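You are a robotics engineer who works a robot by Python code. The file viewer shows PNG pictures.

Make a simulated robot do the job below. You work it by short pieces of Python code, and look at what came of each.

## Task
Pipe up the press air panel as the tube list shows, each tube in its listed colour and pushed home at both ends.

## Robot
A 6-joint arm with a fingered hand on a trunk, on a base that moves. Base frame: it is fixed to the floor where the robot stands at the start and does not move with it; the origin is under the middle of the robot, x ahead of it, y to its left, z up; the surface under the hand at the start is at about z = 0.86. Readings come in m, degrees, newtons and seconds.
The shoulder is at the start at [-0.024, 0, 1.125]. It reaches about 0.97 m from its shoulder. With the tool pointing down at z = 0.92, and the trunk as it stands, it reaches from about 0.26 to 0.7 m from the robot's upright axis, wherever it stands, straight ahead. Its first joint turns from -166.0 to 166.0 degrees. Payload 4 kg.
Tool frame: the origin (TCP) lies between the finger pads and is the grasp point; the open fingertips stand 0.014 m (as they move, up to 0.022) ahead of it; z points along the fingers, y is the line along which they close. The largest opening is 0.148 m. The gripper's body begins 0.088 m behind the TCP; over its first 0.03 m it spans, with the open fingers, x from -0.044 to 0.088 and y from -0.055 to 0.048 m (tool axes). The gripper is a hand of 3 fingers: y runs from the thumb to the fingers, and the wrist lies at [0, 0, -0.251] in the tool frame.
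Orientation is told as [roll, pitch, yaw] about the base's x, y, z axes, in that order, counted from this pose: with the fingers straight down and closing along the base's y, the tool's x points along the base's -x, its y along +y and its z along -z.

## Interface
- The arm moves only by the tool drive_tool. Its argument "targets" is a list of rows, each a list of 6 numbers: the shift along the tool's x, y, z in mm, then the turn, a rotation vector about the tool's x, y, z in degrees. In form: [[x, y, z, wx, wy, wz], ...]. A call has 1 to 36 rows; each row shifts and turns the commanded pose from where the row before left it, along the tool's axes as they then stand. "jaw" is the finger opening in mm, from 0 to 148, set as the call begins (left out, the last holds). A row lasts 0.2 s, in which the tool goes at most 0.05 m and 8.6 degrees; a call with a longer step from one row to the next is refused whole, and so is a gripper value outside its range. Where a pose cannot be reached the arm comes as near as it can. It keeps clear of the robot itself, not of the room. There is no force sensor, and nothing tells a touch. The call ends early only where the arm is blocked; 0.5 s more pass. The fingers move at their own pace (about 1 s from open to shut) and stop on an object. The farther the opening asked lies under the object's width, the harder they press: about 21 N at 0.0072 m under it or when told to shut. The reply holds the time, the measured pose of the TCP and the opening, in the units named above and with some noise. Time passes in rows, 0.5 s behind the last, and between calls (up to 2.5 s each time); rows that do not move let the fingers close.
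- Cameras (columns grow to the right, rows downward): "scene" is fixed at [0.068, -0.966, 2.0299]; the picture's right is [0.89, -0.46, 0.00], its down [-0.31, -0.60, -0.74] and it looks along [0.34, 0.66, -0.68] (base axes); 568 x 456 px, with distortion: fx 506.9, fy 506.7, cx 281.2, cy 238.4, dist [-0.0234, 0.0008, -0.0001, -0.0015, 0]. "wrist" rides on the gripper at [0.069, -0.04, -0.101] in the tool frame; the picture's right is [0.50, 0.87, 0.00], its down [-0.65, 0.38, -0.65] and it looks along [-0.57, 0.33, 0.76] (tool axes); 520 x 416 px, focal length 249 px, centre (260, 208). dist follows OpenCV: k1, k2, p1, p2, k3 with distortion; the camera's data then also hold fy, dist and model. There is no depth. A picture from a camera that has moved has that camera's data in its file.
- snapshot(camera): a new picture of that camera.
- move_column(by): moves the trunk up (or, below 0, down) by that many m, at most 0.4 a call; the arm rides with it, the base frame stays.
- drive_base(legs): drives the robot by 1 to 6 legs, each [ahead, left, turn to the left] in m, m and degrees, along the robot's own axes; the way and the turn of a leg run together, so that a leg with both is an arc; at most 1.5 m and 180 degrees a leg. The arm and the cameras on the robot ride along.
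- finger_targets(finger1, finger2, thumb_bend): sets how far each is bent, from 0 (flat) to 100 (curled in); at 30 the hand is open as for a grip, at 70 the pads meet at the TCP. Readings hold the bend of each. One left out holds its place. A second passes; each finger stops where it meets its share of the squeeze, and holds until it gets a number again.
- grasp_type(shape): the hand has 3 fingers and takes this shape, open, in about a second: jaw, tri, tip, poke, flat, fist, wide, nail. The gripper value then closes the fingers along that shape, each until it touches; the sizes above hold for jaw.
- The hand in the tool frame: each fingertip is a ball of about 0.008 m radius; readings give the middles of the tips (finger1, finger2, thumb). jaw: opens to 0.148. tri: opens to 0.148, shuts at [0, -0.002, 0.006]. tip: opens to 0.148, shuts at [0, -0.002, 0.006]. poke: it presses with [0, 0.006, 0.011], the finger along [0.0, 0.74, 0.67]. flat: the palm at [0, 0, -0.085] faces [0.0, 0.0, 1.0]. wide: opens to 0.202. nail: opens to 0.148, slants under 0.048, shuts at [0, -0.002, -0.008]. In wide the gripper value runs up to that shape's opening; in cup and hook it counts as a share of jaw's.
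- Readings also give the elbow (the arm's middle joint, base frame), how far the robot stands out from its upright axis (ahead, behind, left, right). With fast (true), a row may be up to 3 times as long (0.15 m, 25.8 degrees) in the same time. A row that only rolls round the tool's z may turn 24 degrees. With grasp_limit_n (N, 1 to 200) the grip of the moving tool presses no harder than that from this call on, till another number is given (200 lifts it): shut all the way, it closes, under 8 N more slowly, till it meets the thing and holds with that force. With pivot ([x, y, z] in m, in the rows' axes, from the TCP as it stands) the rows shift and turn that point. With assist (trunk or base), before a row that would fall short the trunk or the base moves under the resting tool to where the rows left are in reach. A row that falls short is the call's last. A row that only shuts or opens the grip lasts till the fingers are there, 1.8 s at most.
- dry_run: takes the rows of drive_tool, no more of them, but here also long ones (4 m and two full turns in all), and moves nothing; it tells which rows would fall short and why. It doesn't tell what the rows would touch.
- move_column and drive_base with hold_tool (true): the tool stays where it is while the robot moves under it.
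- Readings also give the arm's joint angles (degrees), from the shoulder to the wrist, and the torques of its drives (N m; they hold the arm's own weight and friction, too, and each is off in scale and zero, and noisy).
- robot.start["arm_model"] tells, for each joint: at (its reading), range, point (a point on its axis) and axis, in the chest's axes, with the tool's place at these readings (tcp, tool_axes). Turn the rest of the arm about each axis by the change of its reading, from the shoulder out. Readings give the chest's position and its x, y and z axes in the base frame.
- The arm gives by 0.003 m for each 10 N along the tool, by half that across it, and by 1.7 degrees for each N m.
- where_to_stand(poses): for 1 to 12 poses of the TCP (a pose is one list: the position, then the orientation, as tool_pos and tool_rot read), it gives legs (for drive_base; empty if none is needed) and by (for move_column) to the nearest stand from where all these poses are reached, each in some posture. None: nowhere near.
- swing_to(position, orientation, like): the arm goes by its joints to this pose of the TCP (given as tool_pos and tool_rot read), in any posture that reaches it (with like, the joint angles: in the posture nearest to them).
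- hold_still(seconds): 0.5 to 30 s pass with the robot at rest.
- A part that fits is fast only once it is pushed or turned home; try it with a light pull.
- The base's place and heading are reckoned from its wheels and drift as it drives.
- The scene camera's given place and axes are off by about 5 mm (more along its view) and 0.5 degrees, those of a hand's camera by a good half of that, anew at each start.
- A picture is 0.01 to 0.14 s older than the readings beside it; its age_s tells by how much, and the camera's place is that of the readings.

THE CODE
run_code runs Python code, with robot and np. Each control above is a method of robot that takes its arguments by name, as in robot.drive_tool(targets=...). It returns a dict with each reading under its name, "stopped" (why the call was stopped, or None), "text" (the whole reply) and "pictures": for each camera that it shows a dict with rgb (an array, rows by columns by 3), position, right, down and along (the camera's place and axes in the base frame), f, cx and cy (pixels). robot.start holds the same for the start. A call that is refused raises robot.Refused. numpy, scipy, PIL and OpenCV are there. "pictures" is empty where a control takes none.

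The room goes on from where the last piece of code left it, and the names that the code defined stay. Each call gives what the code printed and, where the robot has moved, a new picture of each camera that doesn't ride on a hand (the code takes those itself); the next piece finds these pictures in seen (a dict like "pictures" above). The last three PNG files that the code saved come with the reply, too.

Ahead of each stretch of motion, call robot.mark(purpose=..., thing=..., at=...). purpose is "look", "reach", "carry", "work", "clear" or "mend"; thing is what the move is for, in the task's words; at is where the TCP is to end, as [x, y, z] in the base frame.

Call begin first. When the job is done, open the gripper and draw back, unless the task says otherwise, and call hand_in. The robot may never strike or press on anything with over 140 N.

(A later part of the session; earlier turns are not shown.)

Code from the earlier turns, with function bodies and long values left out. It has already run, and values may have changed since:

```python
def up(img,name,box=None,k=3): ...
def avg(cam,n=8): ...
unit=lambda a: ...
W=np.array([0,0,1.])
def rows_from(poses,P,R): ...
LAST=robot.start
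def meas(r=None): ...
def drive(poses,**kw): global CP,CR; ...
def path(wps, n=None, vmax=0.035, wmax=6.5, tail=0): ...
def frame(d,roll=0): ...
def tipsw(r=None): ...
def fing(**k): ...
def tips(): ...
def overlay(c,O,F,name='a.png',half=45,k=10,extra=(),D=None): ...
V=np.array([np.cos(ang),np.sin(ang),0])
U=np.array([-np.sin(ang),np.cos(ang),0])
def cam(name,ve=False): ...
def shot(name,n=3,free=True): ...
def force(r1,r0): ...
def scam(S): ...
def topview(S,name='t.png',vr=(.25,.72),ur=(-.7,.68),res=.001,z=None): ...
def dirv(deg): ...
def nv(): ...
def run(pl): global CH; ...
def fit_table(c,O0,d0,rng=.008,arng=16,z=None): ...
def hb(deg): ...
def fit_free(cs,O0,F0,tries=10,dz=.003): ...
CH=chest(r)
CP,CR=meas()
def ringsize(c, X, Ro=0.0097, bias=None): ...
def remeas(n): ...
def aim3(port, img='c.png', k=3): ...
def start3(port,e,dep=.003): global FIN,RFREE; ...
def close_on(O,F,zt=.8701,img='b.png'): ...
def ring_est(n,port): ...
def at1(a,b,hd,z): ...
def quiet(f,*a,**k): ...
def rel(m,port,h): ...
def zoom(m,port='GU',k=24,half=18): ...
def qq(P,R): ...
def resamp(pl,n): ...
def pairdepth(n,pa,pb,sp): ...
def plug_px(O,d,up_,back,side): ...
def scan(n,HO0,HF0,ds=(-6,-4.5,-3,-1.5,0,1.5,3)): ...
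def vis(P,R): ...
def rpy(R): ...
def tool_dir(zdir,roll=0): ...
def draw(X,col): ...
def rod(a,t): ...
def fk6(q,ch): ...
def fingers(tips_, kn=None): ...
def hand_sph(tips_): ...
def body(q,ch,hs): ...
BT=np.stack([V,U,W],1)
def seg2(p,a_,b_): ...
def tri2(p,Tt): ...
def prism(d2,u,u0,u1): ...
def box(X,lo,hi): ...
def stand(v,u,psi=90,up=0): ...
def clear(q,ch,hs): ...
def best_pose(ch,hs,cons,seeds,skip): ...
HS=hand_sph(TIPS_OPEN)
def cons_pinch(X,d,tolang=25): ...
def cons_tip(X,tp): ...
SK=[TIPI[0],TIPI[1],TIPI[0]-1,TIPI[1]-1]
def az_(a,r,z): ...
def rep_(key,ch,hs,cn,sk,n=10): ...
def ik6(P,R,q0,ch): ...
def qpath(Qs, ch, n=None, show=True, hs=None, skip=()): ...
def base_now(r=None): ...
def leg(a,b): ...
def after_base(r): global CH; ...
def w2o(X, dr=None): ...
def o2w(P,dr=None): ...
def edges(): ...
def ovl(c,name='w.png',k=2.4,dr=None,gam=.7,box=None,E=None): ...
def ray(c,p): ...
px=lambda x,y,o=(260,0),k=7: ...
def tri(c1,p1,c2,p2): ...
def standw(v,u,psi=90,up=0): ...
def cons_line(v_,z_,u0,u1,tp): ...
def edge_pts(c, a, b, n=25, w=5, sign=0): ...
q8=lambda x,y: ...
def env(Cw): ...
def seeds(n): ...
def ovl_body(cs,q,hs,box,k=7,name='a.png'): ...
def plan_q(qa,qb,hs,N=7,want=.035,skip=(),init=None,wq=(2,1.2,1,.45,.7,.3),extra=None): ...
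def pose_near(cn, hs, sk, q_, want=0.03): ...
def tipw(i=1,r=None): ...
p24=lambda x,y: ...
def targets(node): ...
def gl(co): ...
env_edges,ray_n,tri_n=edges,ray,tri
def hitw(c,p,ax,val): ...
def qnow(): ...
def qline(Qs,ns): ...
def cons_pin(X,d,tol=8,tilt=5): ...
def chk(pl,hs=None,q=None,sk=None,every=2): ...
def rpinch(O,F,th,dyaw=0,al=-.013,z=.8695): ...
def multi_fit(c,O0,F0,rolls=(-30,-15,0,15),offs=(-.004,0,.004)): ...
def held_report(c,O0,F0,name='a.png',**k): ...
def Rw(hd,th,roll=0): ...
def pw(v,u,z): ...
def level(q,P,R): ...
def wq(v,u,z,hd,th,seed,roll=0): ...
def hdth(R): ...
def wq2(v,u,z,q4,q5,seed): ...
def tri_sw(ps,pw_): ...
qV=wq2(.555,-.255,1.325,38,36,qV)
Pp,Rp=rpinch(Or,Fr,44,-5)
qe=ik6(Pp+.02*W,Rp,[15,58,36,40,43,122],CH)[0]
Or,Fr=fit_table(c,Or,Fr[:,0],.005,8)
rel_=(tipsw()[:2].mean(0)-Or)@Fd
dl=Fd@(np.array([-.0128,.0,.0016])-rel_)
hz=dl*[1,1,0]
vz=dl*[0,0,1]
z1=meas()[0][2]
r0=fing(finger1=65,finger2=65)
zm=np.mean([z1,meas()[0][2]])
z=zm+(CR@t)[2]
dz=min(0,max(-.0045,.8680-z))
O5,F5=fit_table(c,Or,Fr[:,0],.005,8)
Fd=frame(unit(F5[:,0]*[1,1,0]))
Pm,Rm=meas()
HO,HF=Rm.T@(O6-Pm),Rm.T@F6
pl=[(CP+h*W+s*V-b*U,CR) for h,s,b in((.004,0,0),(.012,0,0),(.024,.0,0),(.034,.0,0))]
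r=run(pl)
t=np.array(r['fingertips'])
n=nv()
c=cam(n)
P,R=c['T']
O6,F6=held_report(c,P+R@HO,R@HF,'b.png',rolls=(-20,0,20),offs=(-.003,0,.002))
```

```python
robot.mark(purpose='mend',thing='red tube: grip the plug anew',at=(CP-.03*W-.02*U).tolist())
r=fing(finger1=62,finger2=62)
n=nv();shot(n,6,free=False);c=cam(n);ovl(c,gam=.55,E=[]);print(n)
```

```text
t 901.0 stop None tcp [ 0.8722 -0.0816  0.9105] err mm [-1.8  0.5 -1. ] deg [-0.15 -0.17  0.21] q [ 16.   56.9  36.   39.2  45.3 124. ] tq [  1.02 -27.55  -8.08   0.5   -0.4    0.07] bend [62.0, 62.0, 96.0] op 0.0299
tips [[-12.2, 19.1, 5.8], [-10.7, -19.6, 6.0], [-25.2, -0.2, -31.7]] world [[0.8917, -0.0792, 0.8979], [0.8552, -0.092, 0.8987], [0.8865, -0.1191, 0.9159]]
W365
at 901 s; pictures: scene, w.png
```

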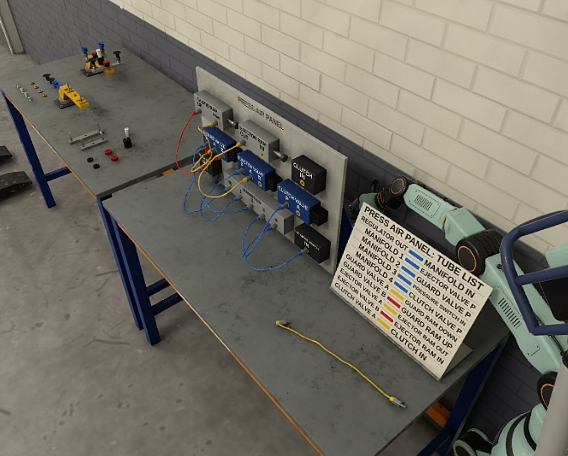

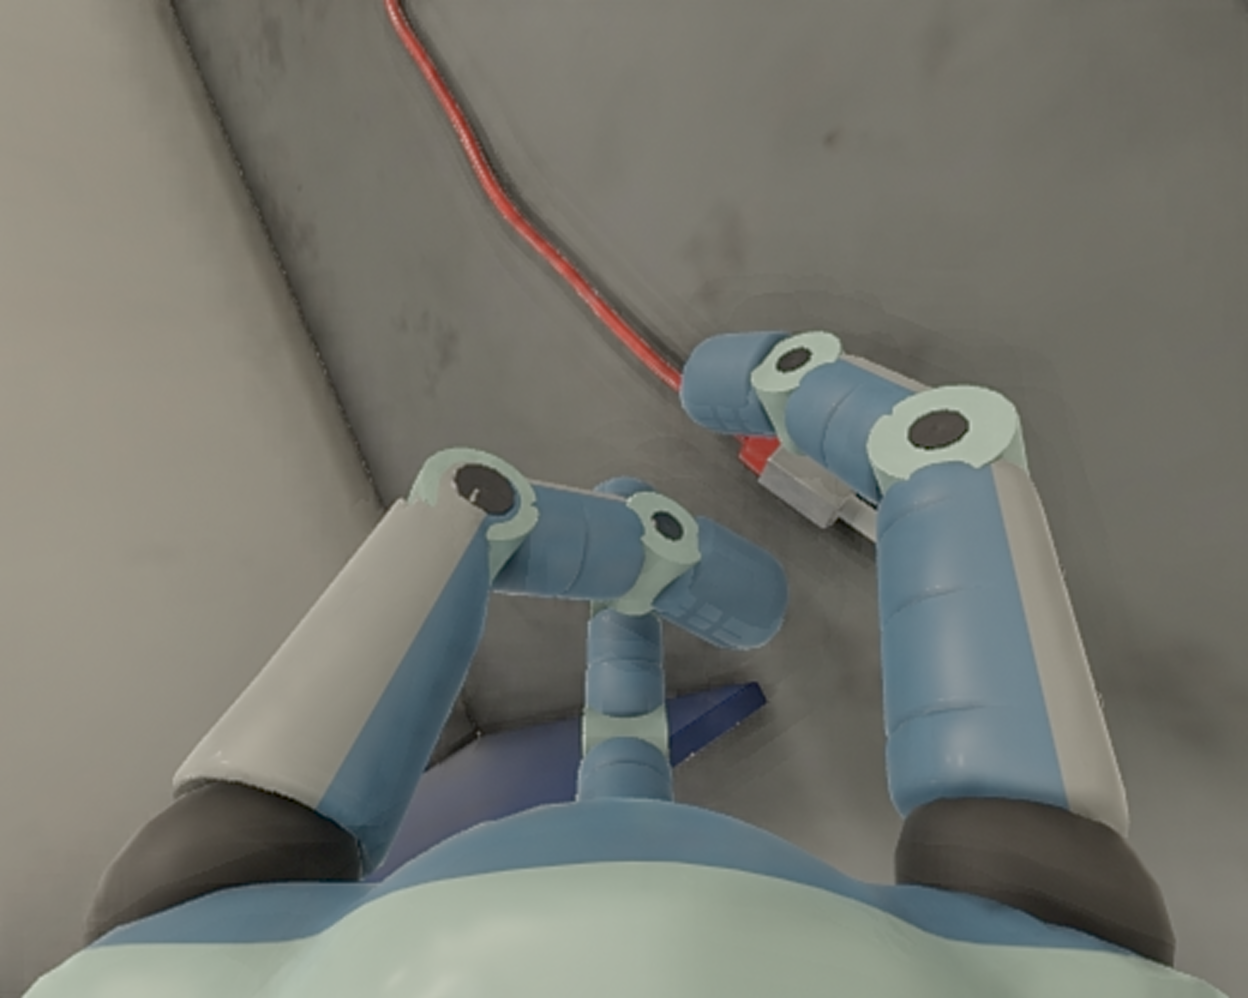

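```python
a_=hitw(c,p24(842,508),2,.8677);b_=hitw(c,p24(748,447),2,.8677);print(a_,b_)
Or,Fr=fit_table(c,w2o(a_)[0],unit(w2o(a_)[0]-w2o(b_)[0]),.004,10);overlay(c,Or,Fr,k=8);print(o2w(Or))
for th in(42,46,50):
    for dy in(-10,-14,-18): print(th,dy,end=' ');chk([rpinch(Or,Fr,th,dy,al=-.008)],q=[14,58,38,40,45,125])
D=clear(qnow(),CH,HS)[0];print(D[:,1].argmin(),np.sort(D[:,1])[:4],np.argsort(D[:,1])[:4])
```

```text
[ 0.9033 -0.1181  0.8677] [ 0.8876 -0.0944  0.8677]
plug [ 0.8949 -0.1122  0.8677] dir -57.8 roll -8.6 score 5.53
[[ 0.9042 -0.1176  0.8677]]
42 -10 [ 18  56  42  42  44 118] [ 0.899 -0.107  0.881]  [ 18  -3 159  21  26]
42 -14 [ 17  54  46  41  40 121] [ 0.899 -0.106  0.881]  [ 18   7 156  17  19]
42 -18 [ 16  52  49  39  36 126] [ 0.899 -0.106  0.881]  [ 18  11 152  14  13]
46 -10 [ 18  54  48  51  40 109] [ 0.899 -0.107  0.882]  [ 15  -6 160  20  24]
46 -14 [ 17  52  52  51  36 111] [ 0.899 -0.107  0.882]  [ 15   6 156  16  17]
46 -18 [ 17  51  55  50  31 115] [ 0.9   -0.107  0.882]  [ 15   9 153  13  11]
50 -10 [19 53 53 61 38 99] [ 0.899 -0.108  0.882]  [ 13  -8 160  19  24]
50 -14 [ 18  51  57  62  33 100] [ 0.9   -0.108  0.882]  [ 13   5 156  16  17]
50 -18 [ 17  50  60  63  28 102] [ 0.9   -0.108  0.882]  [ 13   7 153  12  12]
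5 [0.0121 0.0237 0.0369 0.0382] [ 5 25  4 19]
at 901 s; pictures: a.png
```

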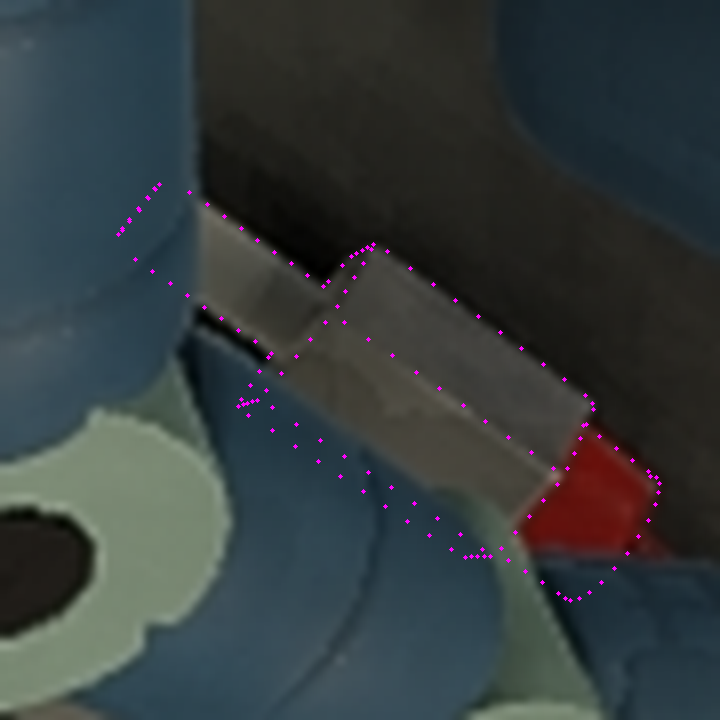

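```python
Pp,Rp=rpinch(Or,Fr,47,-13,al=-.008,z=.8695)
pl=path([(Pp+.022*W,Rp,3),(Pp+.004*W,Rp,2.5),(Pp,Rp,1.2)]);chk(pl)
r0=LAST;r=run(pl);print(force(r,r0));Fd=frame(-unit(np.cross(W,Rp[:,0])));print('tips rel',np.round((tipsw()-Or)@frame(Fr[:,0])*1000,1).tolist())
r0=fing(finger1=64.5,finger2=64.5)
n=nv();shot(n,6,free=False);c=cam(n);print(n)
O5,F5=fit_table(c,Or,unit(Fr[:,0]+dirv(-70)),.005,12);overlay(c,O5,F5,'a.png');Fd=frame(unit(F5[:,0]*[1,1,0]));print('tips rel',np.round((tipsw()[:2]-O5)@Fd*1000,1).tolist())
```

```text
[ 16  55  40  41  43 122] [ 0.886 -0.09   0.91 ]  [ 45  10 145  20  19]
[ 17  52  47  47  39 115] [ 0.894 -0.101  0.906]  [ 40   5 152  23  17]
[ 18  51  52  52  37 110] [ 0.899 -0.107  0.898]  [ 31   2 157  24  17]
[ 18  52  52  53  36 109] [ 0.899 -0.107  0.886]  [ 20   2 157  19  18]
[ 18  52  52  54  36 108] [ 0.899 -0.107  0.882]  [ 15   3 157  17  19]
t 903.1 stop None tcp [ 0.8906 -0.099   0.8821] err mm [0.7 3.2 0.5] deg [ 0.09  0.03 -0.14] q [ 17.8  52.6  51.7  53.4  36.  108.4] tq [  1.46 -27.38  -7.48   0.59  -0.25   0.04] bend [62.0, 62.0, 96.0] op 0.0276
[-0.0147 -1.2161  0.4278]
tips rel [[-5.2, 21.1, 1.5], [-15.1, -16.3, 2.5], [23.3, -5.4, 16.0]]
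t 904.0 stop None tcp [ 0.8906 -0.0991  0.8823] err mm [0.7 3.1 0.7] deg [ 0.09  0.03 -0.14] q [ 17.8  52.6  51.7  53.4  35.9 108.4] tq [  1.17 -26.62  -7.79   0.49  -0.17   0.05] bend [64.0, 64.0, 96.0] op 0.027
tips [[-10.8, 16.0, 6.1], [-10.2, -17.0, 5.6], [-25.5, -0.1, -28.4]] world [[0.9067, -0.0966, 0.8702], [0.8755, -0.1073, 0.871], [0.903, -0.1352, 0.883]]
W366
plug [ 0.8968 -0.1106  0.8677] dir -57.6 roll 30.6 score 8.02
tips rel [[-6.6, 15.8, 2.5], [-14.2, -16.3, 3.3]]
at 904 s; pictures: scene, a.png
```

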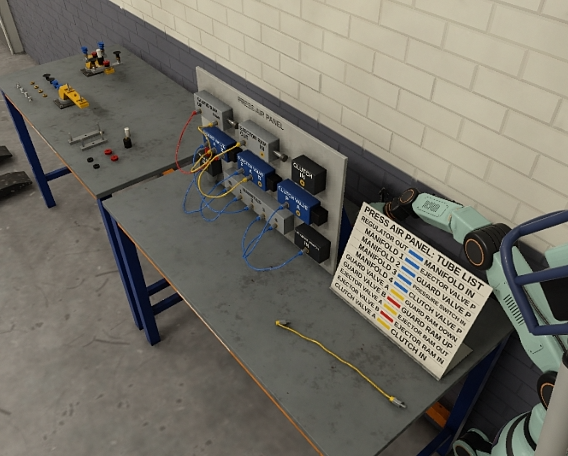

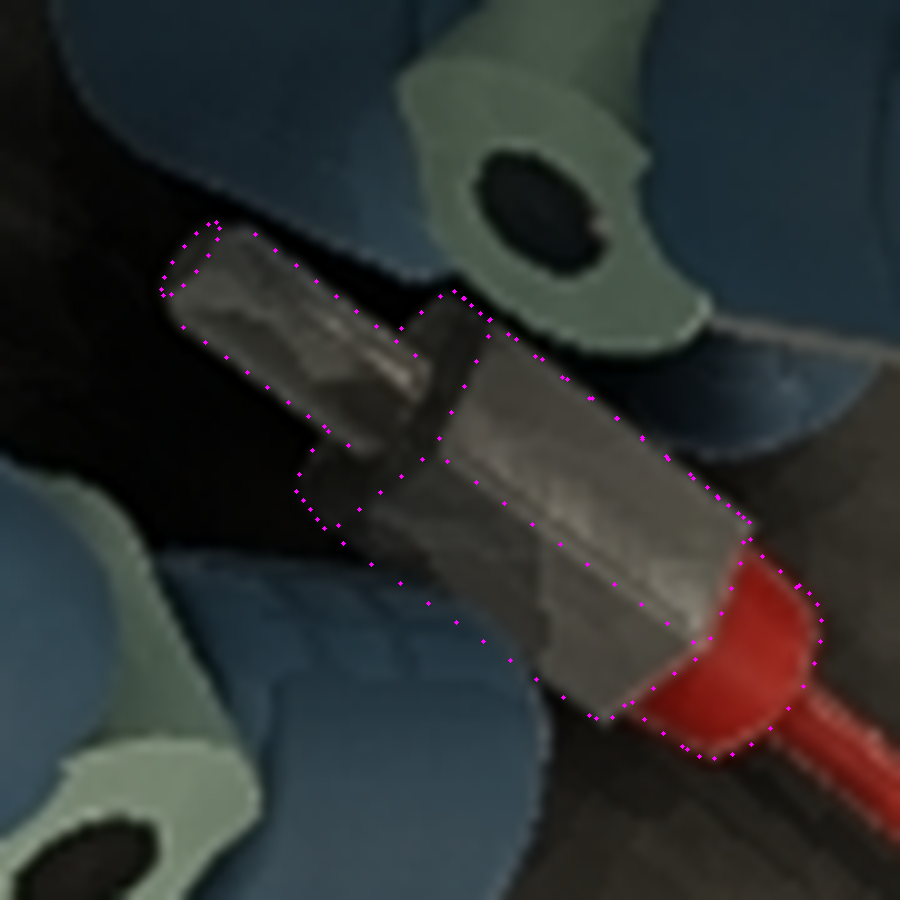

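```python
dl=.002*Fd[:,0]-.0017*W;r0=LAST
r=drive([(CP+.65*dl,CR),(CP+dl,CR)]);print('settled',np.round((tipsw()[:2]-O5)@Fd*1000,1).tolist(),force(r,r0))
r=fing(finger1=66,finger2=66)
n=nv();shot(n,6,free=False);c=cam(n);print(n)
O5,F5=fit_table(c,O5,unit(F5[:,0]+dirv(-68)),.005,12);overlay(c,O5,F5,'a.png');Fd=frame(unit(F5[:,0]*[1,1,0]));print('tips rel',np.round((tipsw()[:2]-O5)@Fd*1000,1).tolist(),force(r,r0))
```

```text
t 904.7 stop None tcp [ 0.8915 -0.1025  0.8798] err mm [ 0.5  1.3 -0.1] deg [ 0.13 -0.06 -0.14] q [ 18.   52.3  52.6  54.3  35.7 107.2] tq [  1.71 -26.76  -7.32   0.52  -0.19   0.05] bend [64.0, 64.0, 96.0] op 0.0274
settled [[-4.1, 15.1, 1.7], [-11.4, -16.8, 0.6]] [ 0.3887 -0.5973  0.2483]
t 905.7 stop None tcp [ 0.8915 -0.1026  0.8795] err mm [ 0.5  1.2 -0.4] deg [ 0.09  0.03 -0.14] q [ 18.   52.3  52.6  54.2  35.7 107.3] tq [  1.41 -26.79  -7.53   0.53  -0.13   0.06] bend [67.0, 64.0, 96.0] op 0.0258
tips [[-6.9, 11.7, 5.0], [-8.8, -16.0, 5.9], [-25.6, 0.4, -28.8]] world [[0.9029, -0.0998, 0.871], [0.8769, -0.1095, 0.869], [0.9045, -0.1389, 0.8804]]
W367
plug [ 0.8938 -0.1122  0.8677] dir -61.7 roll -20.9 score 6.3
tips rel [[-6.6, 13.9, 3.3], [-10.4, -13.6, 1.3]] [ 0.0709 -0.5699  0.3416]
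at 906 s; pictures: scene, a.png
```

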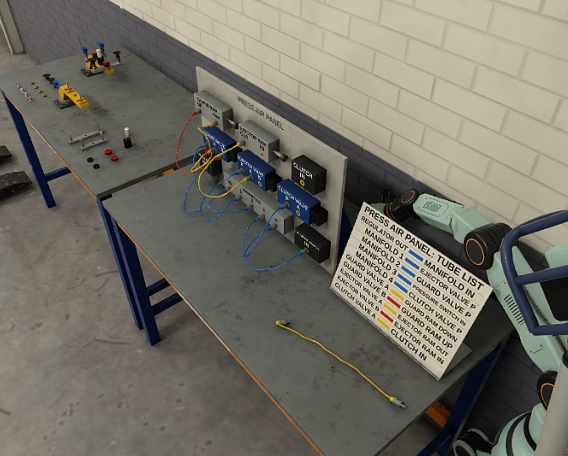

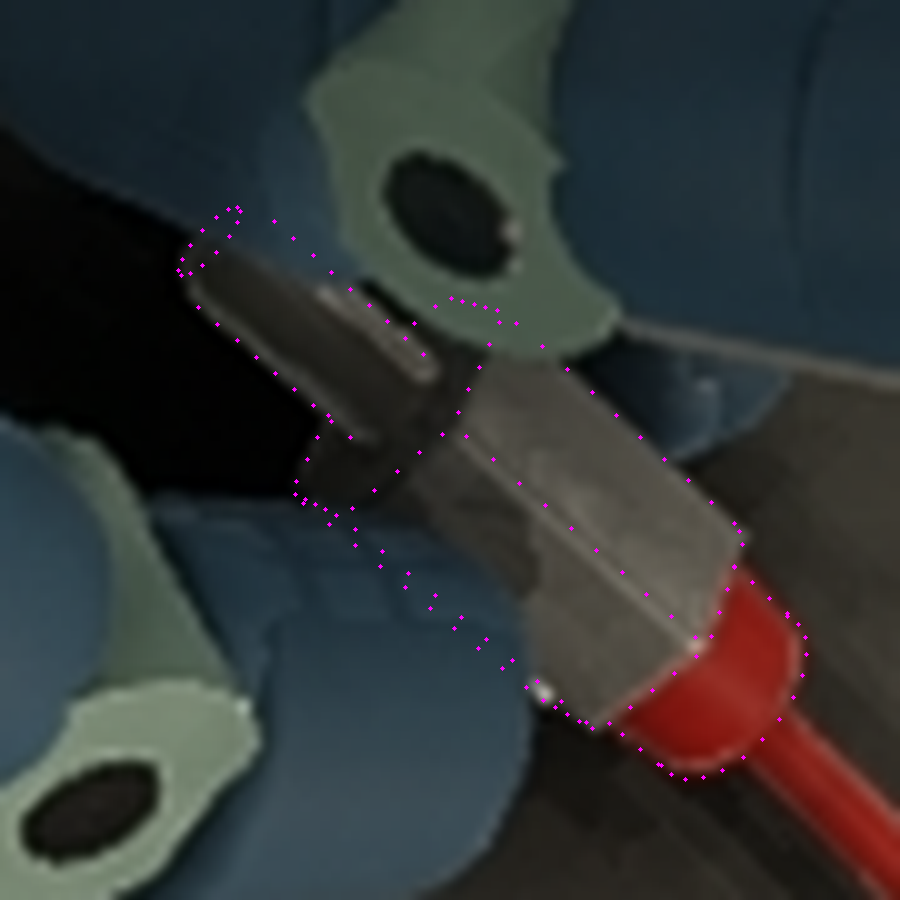

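```python
r=drive([(CP-.0008*W,CR),(CP-.0012*W,CR)]);print('settled',np.round((tipsw()[:2]-O5)@Fd*1000,1).tolist(),force(r,r0))
r=fing(finger1=68,finger2=68);t=np.array(r['fingertips']);g_=np.linalg.norm(t[0]-t[1]);print('tip distance',g_)
n=nv();shot(n,6,free=False);c=cam(n);print(n)
O6,F6=fit_free(c,O5-.001*Fd[:,0],F5,tries=8,dz=.0015);overlay(c,O6,F6,'a.png');print('tips rel',np.round((tipsw()[:2]-O6)@frame(F6[:,0])*1000,1).tolist())
assert g_>.0255
Pm,Rm=meas();HO,HF=Rm.T@(O6-Pm),Rm.T@F6
pl=[(CP+h*W+s*V-b*U,CR) for h,s,b in((.004,0,0),(.012,-.001,0),(.024,-.004,0),(.034,-.007,0))]
robot.mark(purpose='carry',thing='red tube, out from behind the panel to the front of the bench',at=w2o((.40,-.55,.89))[0].tolist())
r=run(pl);tips();t=np.array(r['fingertips']);print('tip distance',np.linalg.norm(t[0]-t[1]))
n=nv();shot(n,6,free=False);c=cam(n);print(n);P,R=c['T']
O6,F6=held_report(c,P+R@HO,R@HF,'b.png',rolls=(-20,0,20),offs=(-.003,0,.002))
```

```text
t 907.2 stop None tcp [ 0.8916 -0.1049  0.8788] err mm [ 0.6 -1.   0.1] deg [ 0.09  0.03 -0.14] q [ 18.   52.3  52.9  54.5  35.6 107. ] tq [  1.38 -24.82  -7.42   0.33  -0.21   0.07] bend [66.0, 65.0, 97.0] op 0.0271
settled [[-4.1, 15.1, 1.7], [-8.8, -14.6, 0.0]] [ 0.3507  0.6322 -1.8134]
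t 908.6 stop None tcp [ 0.8918 -0.1045  0.8783] err mm [ 0.8 -0.6 -0.4] deg [ 0.13 -0.06 -0.14] q [ 17.9  52.3  52.9  54.5  35.5 106.9] tq [  0.88 -25.89  -7.49   0.42  -0.02   0.12] bend [65.0, 67.0, 97.0] op 0.0298
tips [[-6.0, 14.9, 8.1], [-6.2, -12.1, 6.0], [-25.6, 0.4, -28.8]] world [[0.9053, -0.0978, 0.8684], [0.8803, -0.1082, 0.8697], [0.9048, -0.1407, 0.8792]]
tip distance 0.027082282030877678
W368
5.02 [ 0.8926 -0.1115  0.8693] centre z 0.8686 dir -59.3 pitch 3.8
5.01 [ 0.8929 -0.1118  0.8695] centre z 0.8689 dir -59.7 pitch 3.4
5.00 [ 0.8919 -0.1113  0.8683] centre z 0.8677 dir -59.5 pitch 3.5
4.97 [ 0.8911 -0.1105  0.8659] centre z 0.8663 dir -58.3 pitch -2.7
4.97 [ 0.8947 -0.1116  0.8697] centre z 0.8692 dir -54.4 pitch 3.3
tips rel [[-5.3, 17.9, -0.5], [-9.0, -8.9, 1.0]]
t 909.9 stop None tcp [ 0.8827 -0.1029  0.9129] err mm [-1.3  1.   0.2] deg [ 0.13 -0.06 -0.14] q [ 17.4  49.4  52.8  50.9  36.9 111.6] tq [  1.43 -26.14  -7.97   0.61  -0.2    0.05] bend [64.0, 67.0, 96.0] op 0.0296
tips [[-6.8, 15.8, 8.4], [-6.2, -12.1, 6.0], [-25.6, 0.4, -28.8]] world [[0.8972, -0.0963, 0.9022], [0.8713, -0.1067, 0.9043], [0.8957, -0.1392, 0.9138]]
tip distance 0.028009462686742138
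W369
6.23 dir -61 pitch 2 roll -38 along [ -7.1 -10.3] radii [12.1 15.7] offset 0.4
5.97 dir -64 pitch -1 roll -32 along [-4.1 -6.3] radii [16.  14.8] offset 6.5
4.91 dir -63 pitch -1 roll -15 along [-3.4 -5.7] radii [16. 12.] offset -1.5
4.79 dir -59 pitch 5 roll -18 along [-4.2 -8.7] radii [16.3 11.6] offset -1.4
4.77 dir -59 pitch 3 roll -19 along [-5.2 -9.7] radii [17.  10.7] offset -0.0
at 910 s; pictures: scene, a.png, b.png
```

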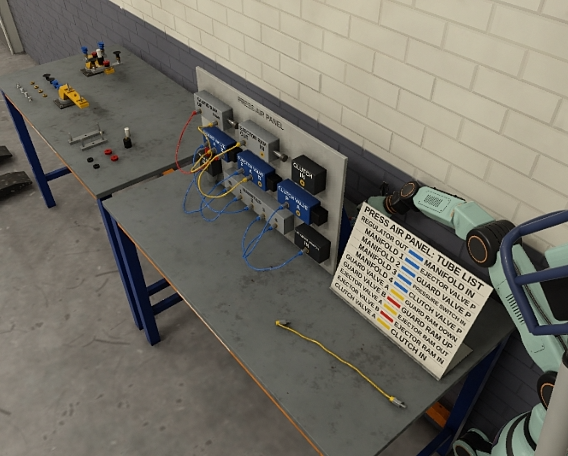

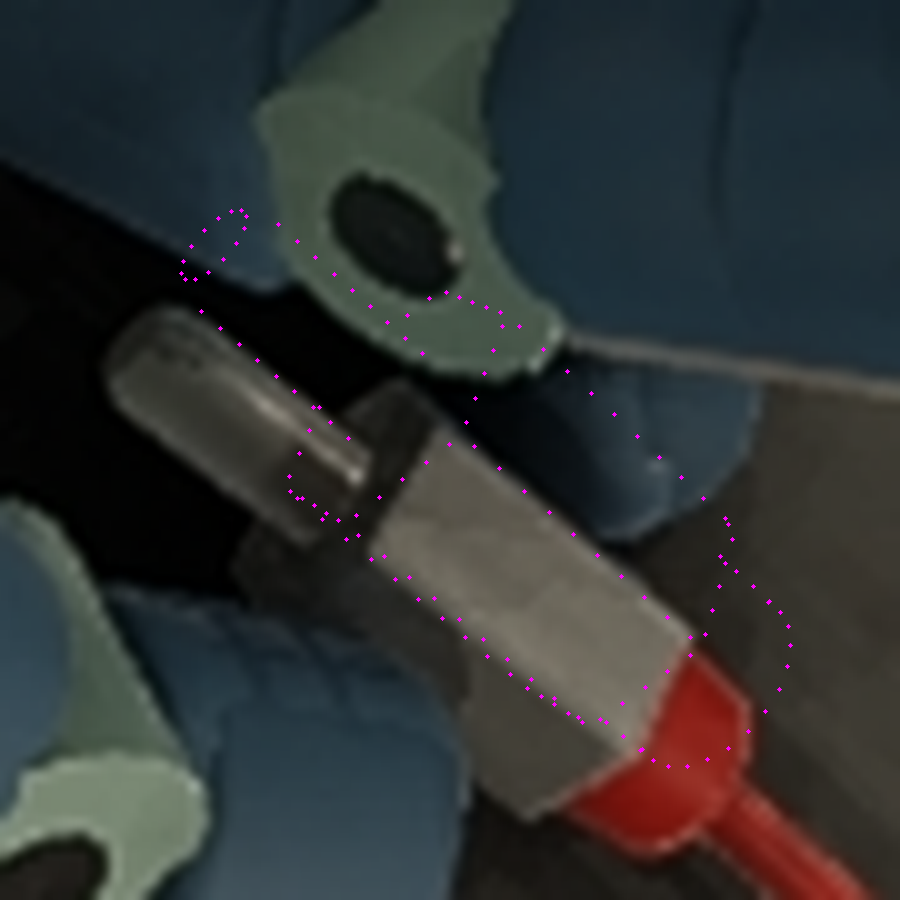

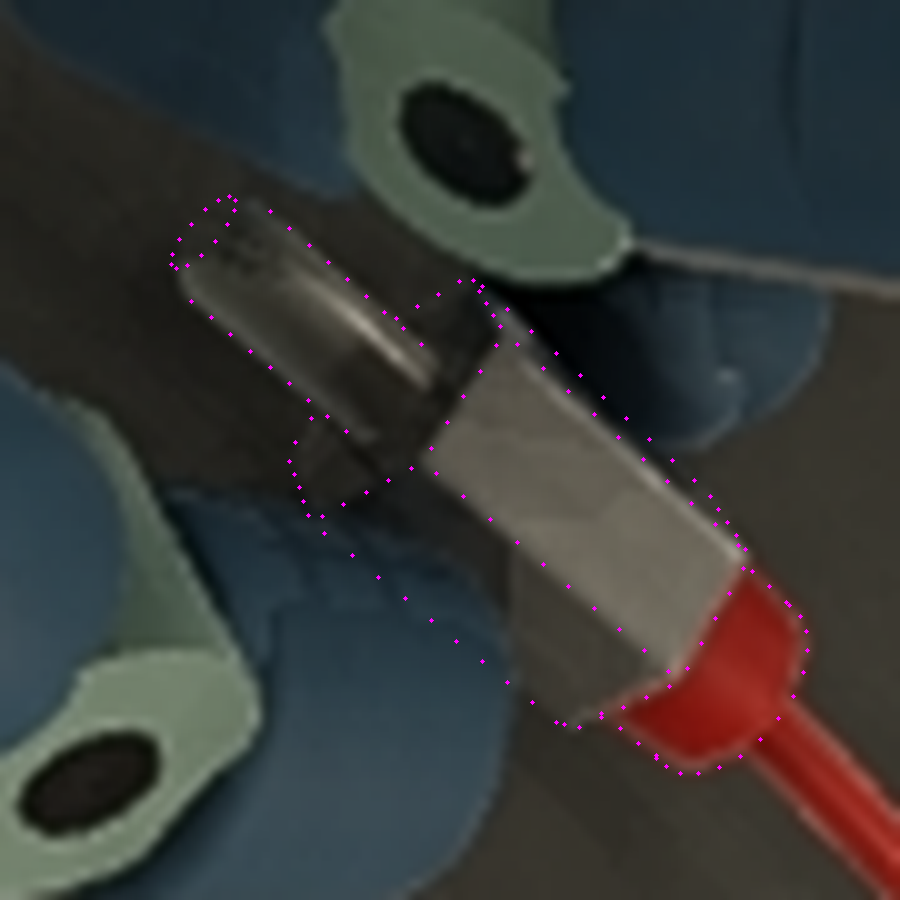

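```python
HO,HF=R.T@(O6-P),R.T@F6
qa=qnow();qA=wq(.888,-.105,1.00,106,51,qa);qB=wq(.885,-.125,1.10,105,55,qA);qM=wq(.885,-.17,1.22,102,58,qB);qN=wq(.885,-.225,1.34,99,61,qM)
qO=wq(.865,-.35,1.49,96,64,qN);qT=wq(.82,-.465,1.595,97,67,qO);qU=wq(.68,-.465,1.595,122,67,qT)
qV1=wq2(.52,-.30,1.44,40,50,qV);qV=wq2(.412,-.20,1.315,40,34,qV1)
qW=wq2(.402,-.335,1.255,48,22,qV);qX=wq2(.395,-.47,1.125,72,3,qW);qY=wq2(.39,-.565,.975,98,-15,qX);qZ=wq(.388,-.592,.892,117,32,qY)
pl1,QQ1=qpath([qa,qA,qB,qM,qN],CH,n=22,hs=HS,skip=SK)
pl2,QQ2=qpath([qN,qO,qT,qU,qV1,qV],CH,n=36,show=False);pl3,QQ3=qpath([qV,qW,qX,qY,qZ],CH,n=28,show=False)
print([int(clear(q,CH,HS)[0][:,1:].min()*1000) for q in QQ2[::3]],[int(clear(q,CH,HS)[0][:,1:].min()*1000) for q in QQ3[::3]],QQ3[:,0].min())
print(robot.dry_run(targets=rows_from(pl1[1::3]+pl2[2::3]+pl3[1::2],CP,CR))['text'][:500])
```

```text
(0.888, -0.105, 1.0, 106, 51) [ 17  43  53  50  38 117]  [131  16 144  51  12]
(0.885, -0.125, 1.1, 105, 55) [ 18  34  56  50  40 120]  [213  19 140  87  35]
(0.885, -0.17, 1.22, 102, 58) [ 20  22  59  45  44 129]  [212  20 137 137  77]
(0.885, -0.225, 1.34, 99, 61) [ 23  14  54  40  51 140]  [211  22 148 203 107]
(0.865, -0.35, 1.49, 96, 64) [ 30   1  48  38  66 150]  [209  45 256 351 151]
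(0.82, -0.465, 1.595, 97, 67) [ 43  -3  30  49  84 158]  [205  88 380 483 162]
(0.68, -0.465, 1.595, 122, 67) [ 21   2  21  49  89 156]  [212 151 360 465 147]
(0.52, -0.3, 1.44) [-11   6  54  40  50 138] (133, 71, 0)  [215 182 174 273 129]
(0.412, -0.2, 1.315) [-21  24  49  40  34 134] (133, 72, 0)  [212 183 151 229  70]
(0.402, -0.335, 1.255) [-27   3  88  48  22 121] (136, 67, 0)  [210 184 194 265 143]
(0.395, -0.47, 1.125) [-39  -7 119  72   3  98] (135, 59, 0)  [207 187 292 342 161]
(0.39, -0.565, 0.975) [-52   0 130  98 -15  86] (128, 41, 0)  [112 190 373 424 157]
(0.388, -0.592, 0.892, 117, 32) [-57  11 129  99 -23 101]  [ 35 192 401 452 144]
[ 17  48  53  51  37 112] [ 0.883 -0.103  0.924] clear {'table': 57, 'wall': 9, 'panel': 150, 'gusset': 28, 'list': 12}
[ 17  46  53  50  37 114] [ 0.882 -0.101  0.955] clear {'table': 87, 'wall': 11, 'panel': 148, 'gusset': 37, 'list': 11}
[ 17  43  54  50  38 116] [ 0.88  -0.101  0.993] clear {'table': 124, 'wall': 15, 'panel': 145, 'gusset': 49, 'list': 12}
[ 18  39  55  50  38 118] [ 0.878 -0.106  1.038] clear {'table': 167, 'wall': 17, 'panel': 143, 'gusset': 65, 'list': 18}
[ 18  35  56  49  39 120] [ 0.877 -0.116  1.085] clear {'table': 213, 'wall': 18, 'panel': 141, 'gusset': 82, 'list': 30}
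[ 19  30  57  48  41 123] [ 0.877 -0.13   1.134] clear {'table': 213, 'wall': 18, 'panel': 140, 'gusset': 101, 'list': 45}
[ 20  26  58  46  42 126] [ 0.877 -0.148  1.182] clear {'table': 212, 'wall': 19, 'panel': 139, 'gusset': 120, 'list': 62}
[ 20  22  58  45  44 130] [ 0.877 -0.167  1.227] clear {'table': 212, 'wall': 20, 'panel': 137, 'gusset': 140, 'list': 78}
[ 21  19  57  43  46 133] [ 0.878 -0.184  1.268] clear {'table': 212, 'wall': 20, 'panel': 139, 'gusset': 160, 'list': 89}
[ 22  16  56  41  49 136] [ 0.878 -0.2    1.303] clear {'table': 212, 'wall': 20, 'panel': 141, 'gusset': 179, 'list': 98}
[ 22  14  55  40  50 139] [ 0.878 -0.214  1.33 ] clear {'table': 211, 'wall': 22, 'panel': 146, 'gusset': 196, 'list': 105}
[ 23  14  54  40  51 140] [ 0.877 -0.22   1.34 ] clear {'table': 211, 'wall': 22, 'panel': 148, 'gusset': 203, 'list': 107}
rows 22 max step 25.7 1.0
[22, 25, 34, 47, 72, 122, 145, 138, 131, 120, 97, 79] [75, 95, 120, 145, 158, 164, 161, 157, 149, 144] -57.06166189500264
every row is in reach
fingertips at the last pose, as now bent (base frame): [[0.516, -0.492, 0.883], [0.495, -0.51, 0.885], [0.526, -0.529, 0.904]]
at 910 s; pictures: scene
```

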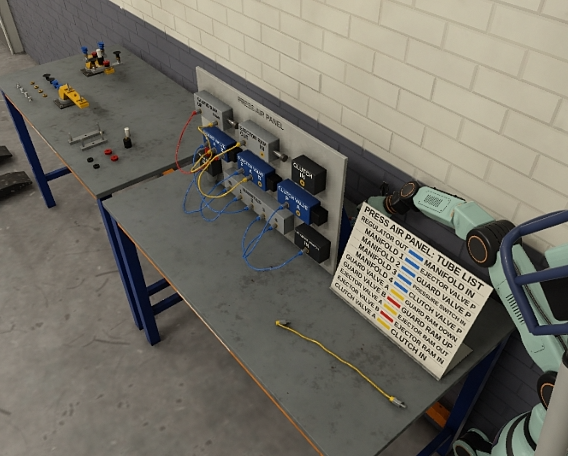

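```python
r=run(pl1);tips()
n=nv();shot(n,1,free=False);c=cam(n);ovl(c,gam=.6,E=[]);print(n)
S=avg('scene',1);up((S['rgb']/255)**.7*255,'s.png',(300,60,568,300),4)
```

```text
t 914.8 stop None tcp [ 0.8797 -0.2213  1.3407] err mm [ 2.2 -1.4  0.7] deg [ 0.02 -0.1  -0.29] q [ 23.   13.7  54.   39.8  51.1 139.5] tq [  0.69 -17.05  -7.87   0.57  -0.76   0.13] bend [64.0, 67.0, 96.0] op 0.0293
tips [[-6.8, 15.8, 8.4], [-6.2, -12.1, 6.0], [-25.6, 0.4, -28.8]] world [[0.8946, -0.2147, 1.3307], [0.8674, -0.2211, 1.3323], [0.8863, -0.2583, 1.3323]]
W370
at 916 s; pictures: scene, w.png, s.png
```

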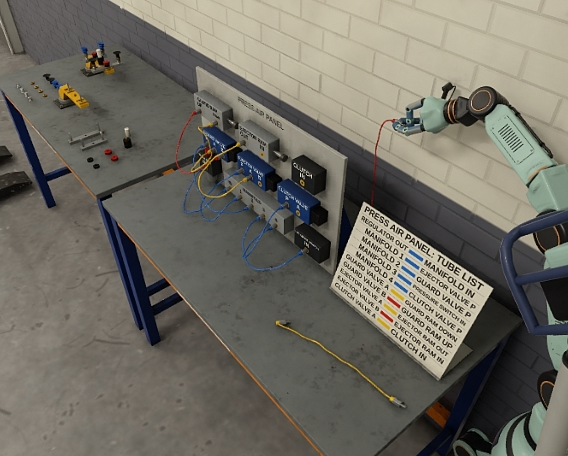

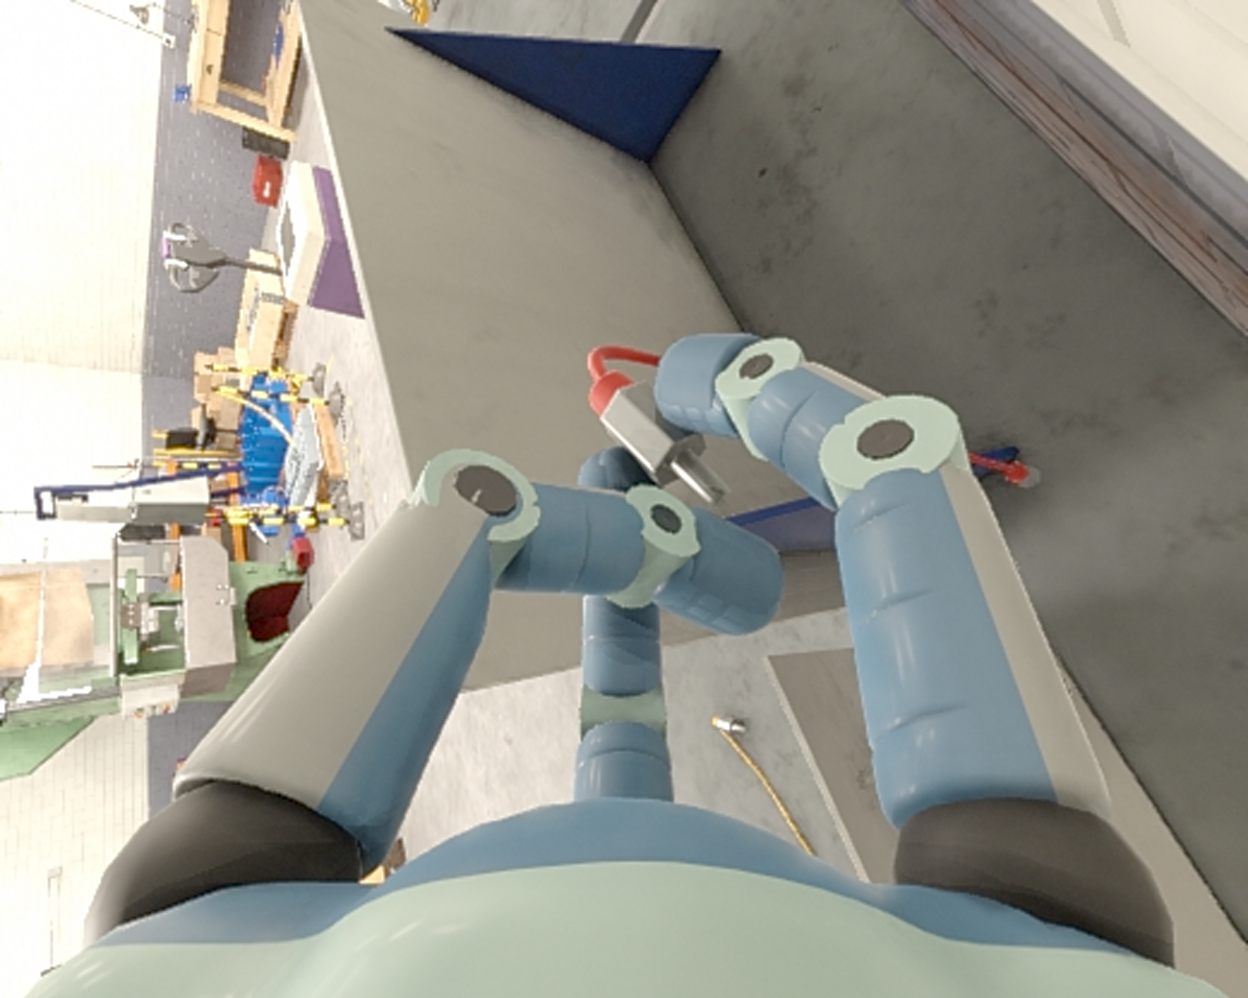

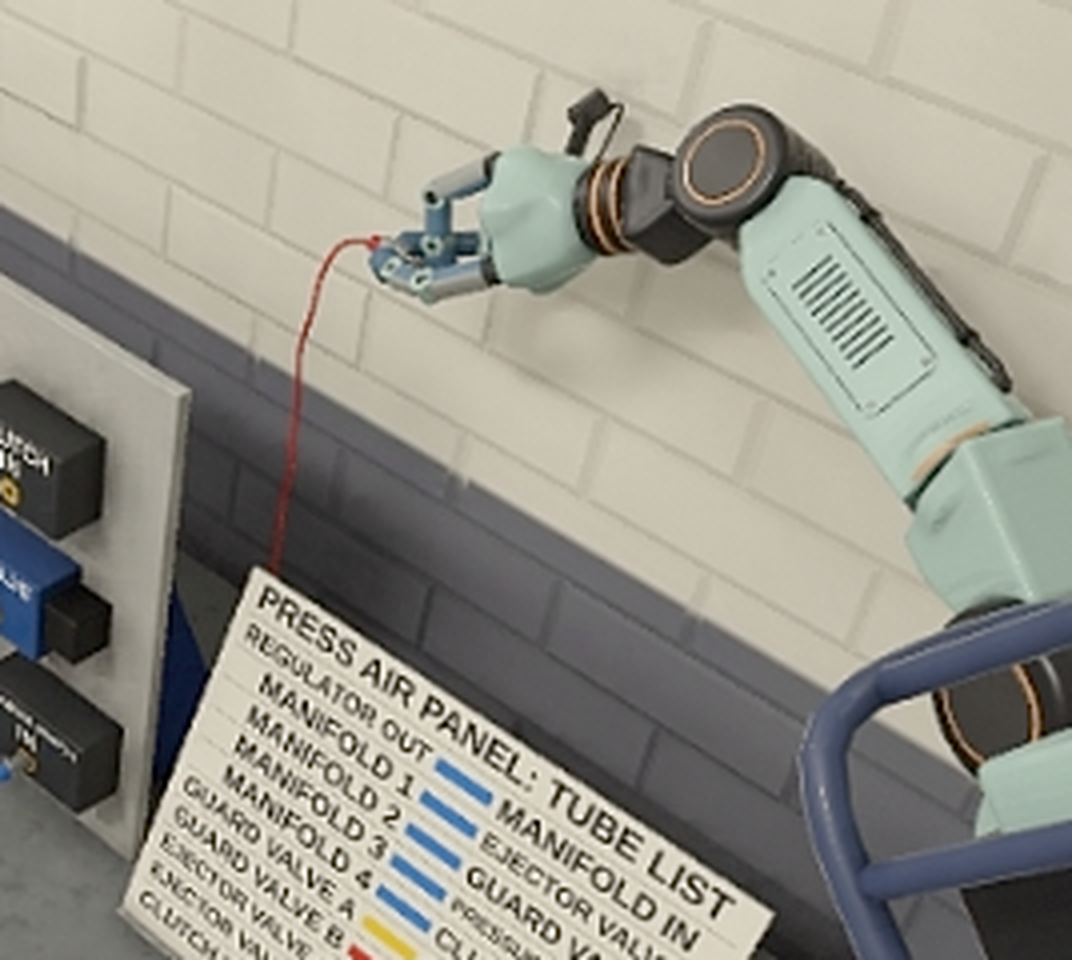

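```python
pl2,QQ2=qpath([qnow(),qO,qT,qU,qV1,qV],CH,n=36,show=False);rw=np.array(rows_from(pl2,CP,CR));print(np.linalg.norm(rw[:,:3],axis=1).max())
r=run(pl2);tips()
for i in range(3):
    S=avg('scene',1);up(S['rgb'],'s%d.png'%i,(200,140,400,360),3.5)
```

```text
34.220594072096205
t 926.6 stop None tcp [ 0.4054 -0.2018  1.3153] err mm [1.4 0.6 0.3] deg [0.29 0.15 0.28] q [-20.3  23.6  50.   41.3  33.8 132.4] tq [ -1.38 -21.05  -8.     0.56  -0.75   0.06] bend [64.0, 67.0, 95.0] op 0.0293
tips [[-7.8, 15.7, 7.8], [-6.2, -12.1, 6.0], [-25.3, -0.3, -28.9]] world [[0.4131, -0.1872, 1.3056], [0.3941, -0.2075, 1.3076], [0.4298, -0.2271, 1.2998]]
at 928 s; pictures: scene, s0.png, s1.png, s2.png
```

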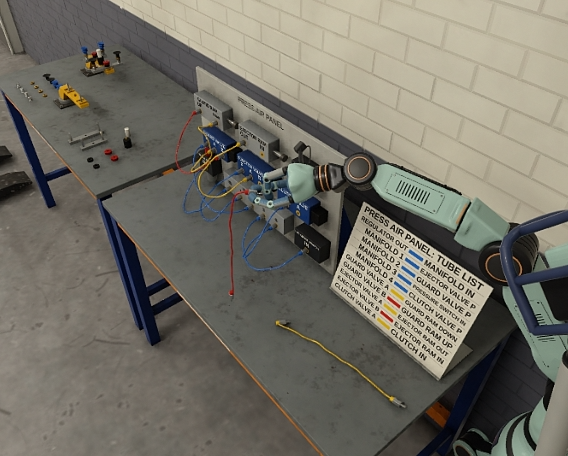

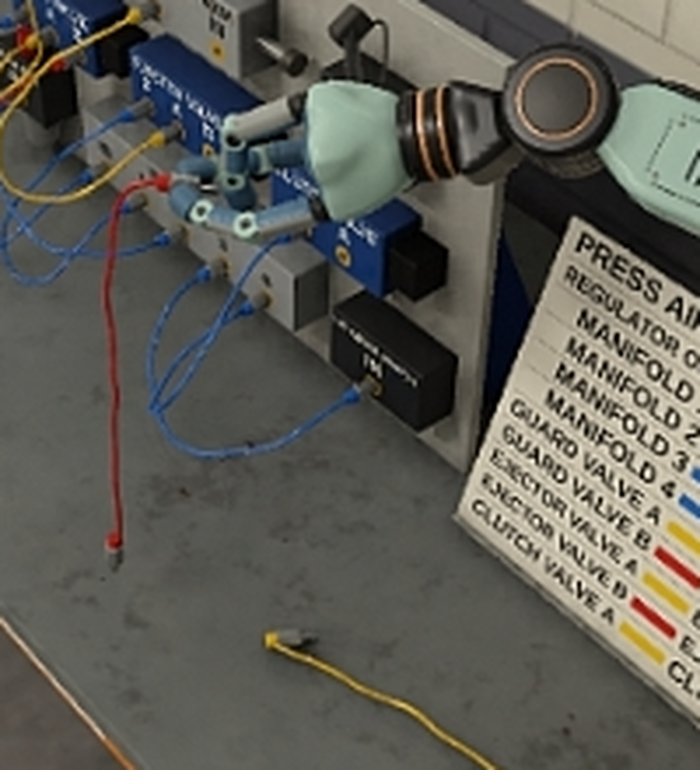

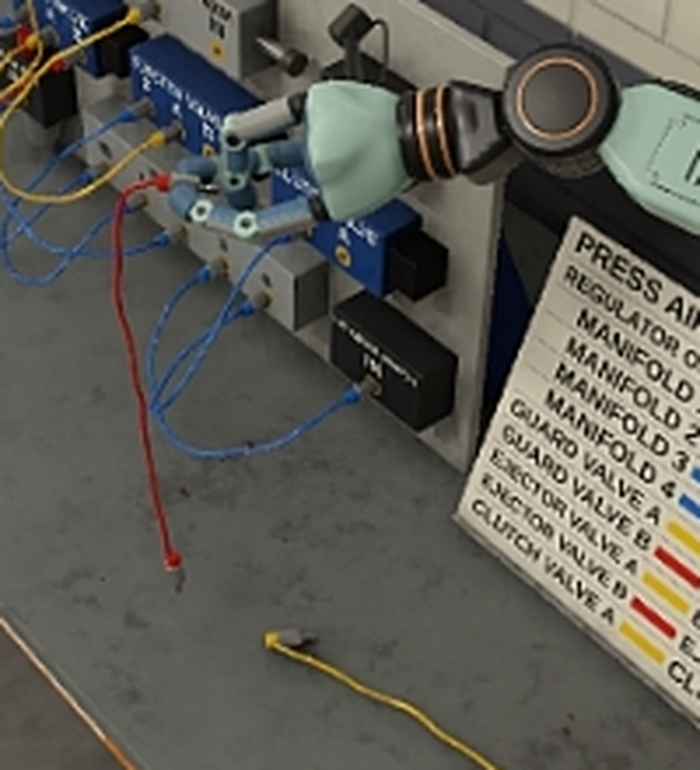

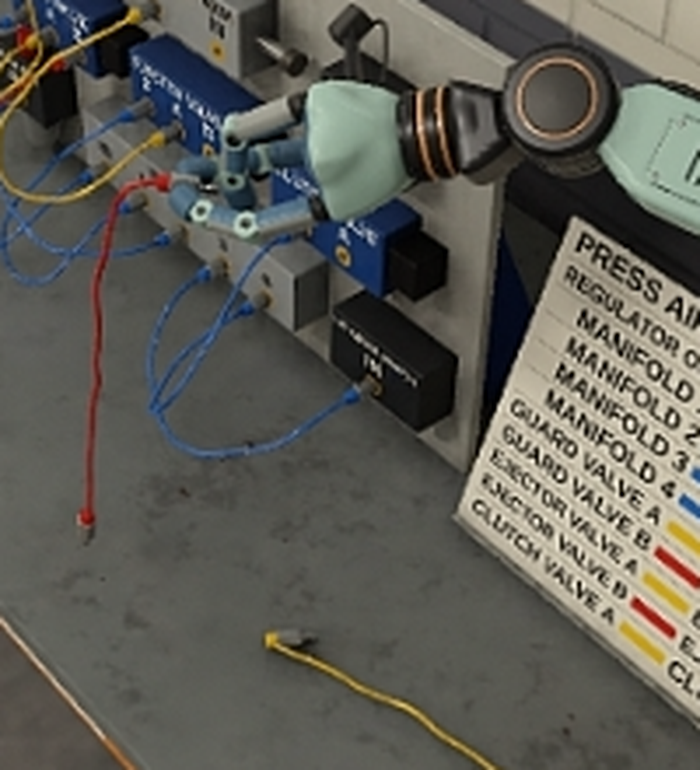

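```python
cs=scam(S);a=cs['position']@BT;d1=ray_n(cs,px(128,570,(200,140),3.5))@BT
for v_ in(.355,.37,.385): print(a+d1*(v_-a[0])/d1[0])
zt=(a+d1*(.368-a[0])/d1[0])[2];hang=1.315-zt;print('tcp above tip',hang)
zc=.86+hang
qW0=wq2(.418,-.235,zc+.004,42,31,qV);qW=wq2(.416,-.335,zc-.028,48,22,qW0);qX=wq2(.408,-.47,1.12,72,3,qW);qY=wq2(.398,-.565,.975,98,-15,qX);qZ=wq(.392,-.592,.893,115,32,qY)
pl,QQ=qpath([qnow(),qW0,qW,qX,qY,qZ],CH,n=30,show=False);print(QQ[:,0].min())
assert 1.24<zc<1.31
r=run(pl);tips()
n=nv();shot(n,3,free=False);c=cam(n);ovl(c,gam=.7,E=[]);print(n)
S=avg('scene',4);topview(S,'t.png',vr=(.25,.66),ur=(-.72,.1),res=.0007)
```

```text
[ 0.355  -0.1599  0.9201]
[ 0.37   -0.1355  0.8864]
[ 0.385  -0.1111  0.8528]
tcp above tip 0.42409040673661336
(0.418, -0.235, np.float64(1.2880904067366132)) [-21  17  63  42  31 130] (134, 69, 0)  [212 183 151 225  95]
(0.416, -0.335, np.float64(1.2560904067366132)) [-26   2  89  48  22 122] (135, 67, 0)  [211 184 184 258 146]
(0.408, -0.47, 1.12) [-38  -8 120  72   3  99] (134, 59, 0)  [207 186 285 336 154]
(0.398, -0.565, 0.975) [-52  -1 131  98 -15  86] (128, 41, 0)  [112 190 369 421 158]
(0.392, -0.592, 0.893, 115, 32) [-57  11 129  99 -24 102]  [ 36 192 401 453 145]
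-57.37078319106769
t 937.1 stop None tcp [ 0.3908 -0.5941  0.8945] err mm [0.5 0.6 1.5] deg [0.31 0.04 0.01] q [-57.2  10.6 129.4  99.2 -24.3 102.2] tq [ -1.44 -13.12  -5.28  -0.09   0.02   0.03] bend [64.0, 67.0, 95.0] op 0.0293
tips [[-7.8, 15.7, 7.8], [-6.2, -12.1, 6.0], [-25.3, -0.3, -28.9]] world [[0.406, -0.5894, 0.8838], [0.3808, -0.6012, 0.8861], [0.4066, -0.6273, 0.9054]]
W371
at 937 s; pictures: scene, w.png, t.png
```

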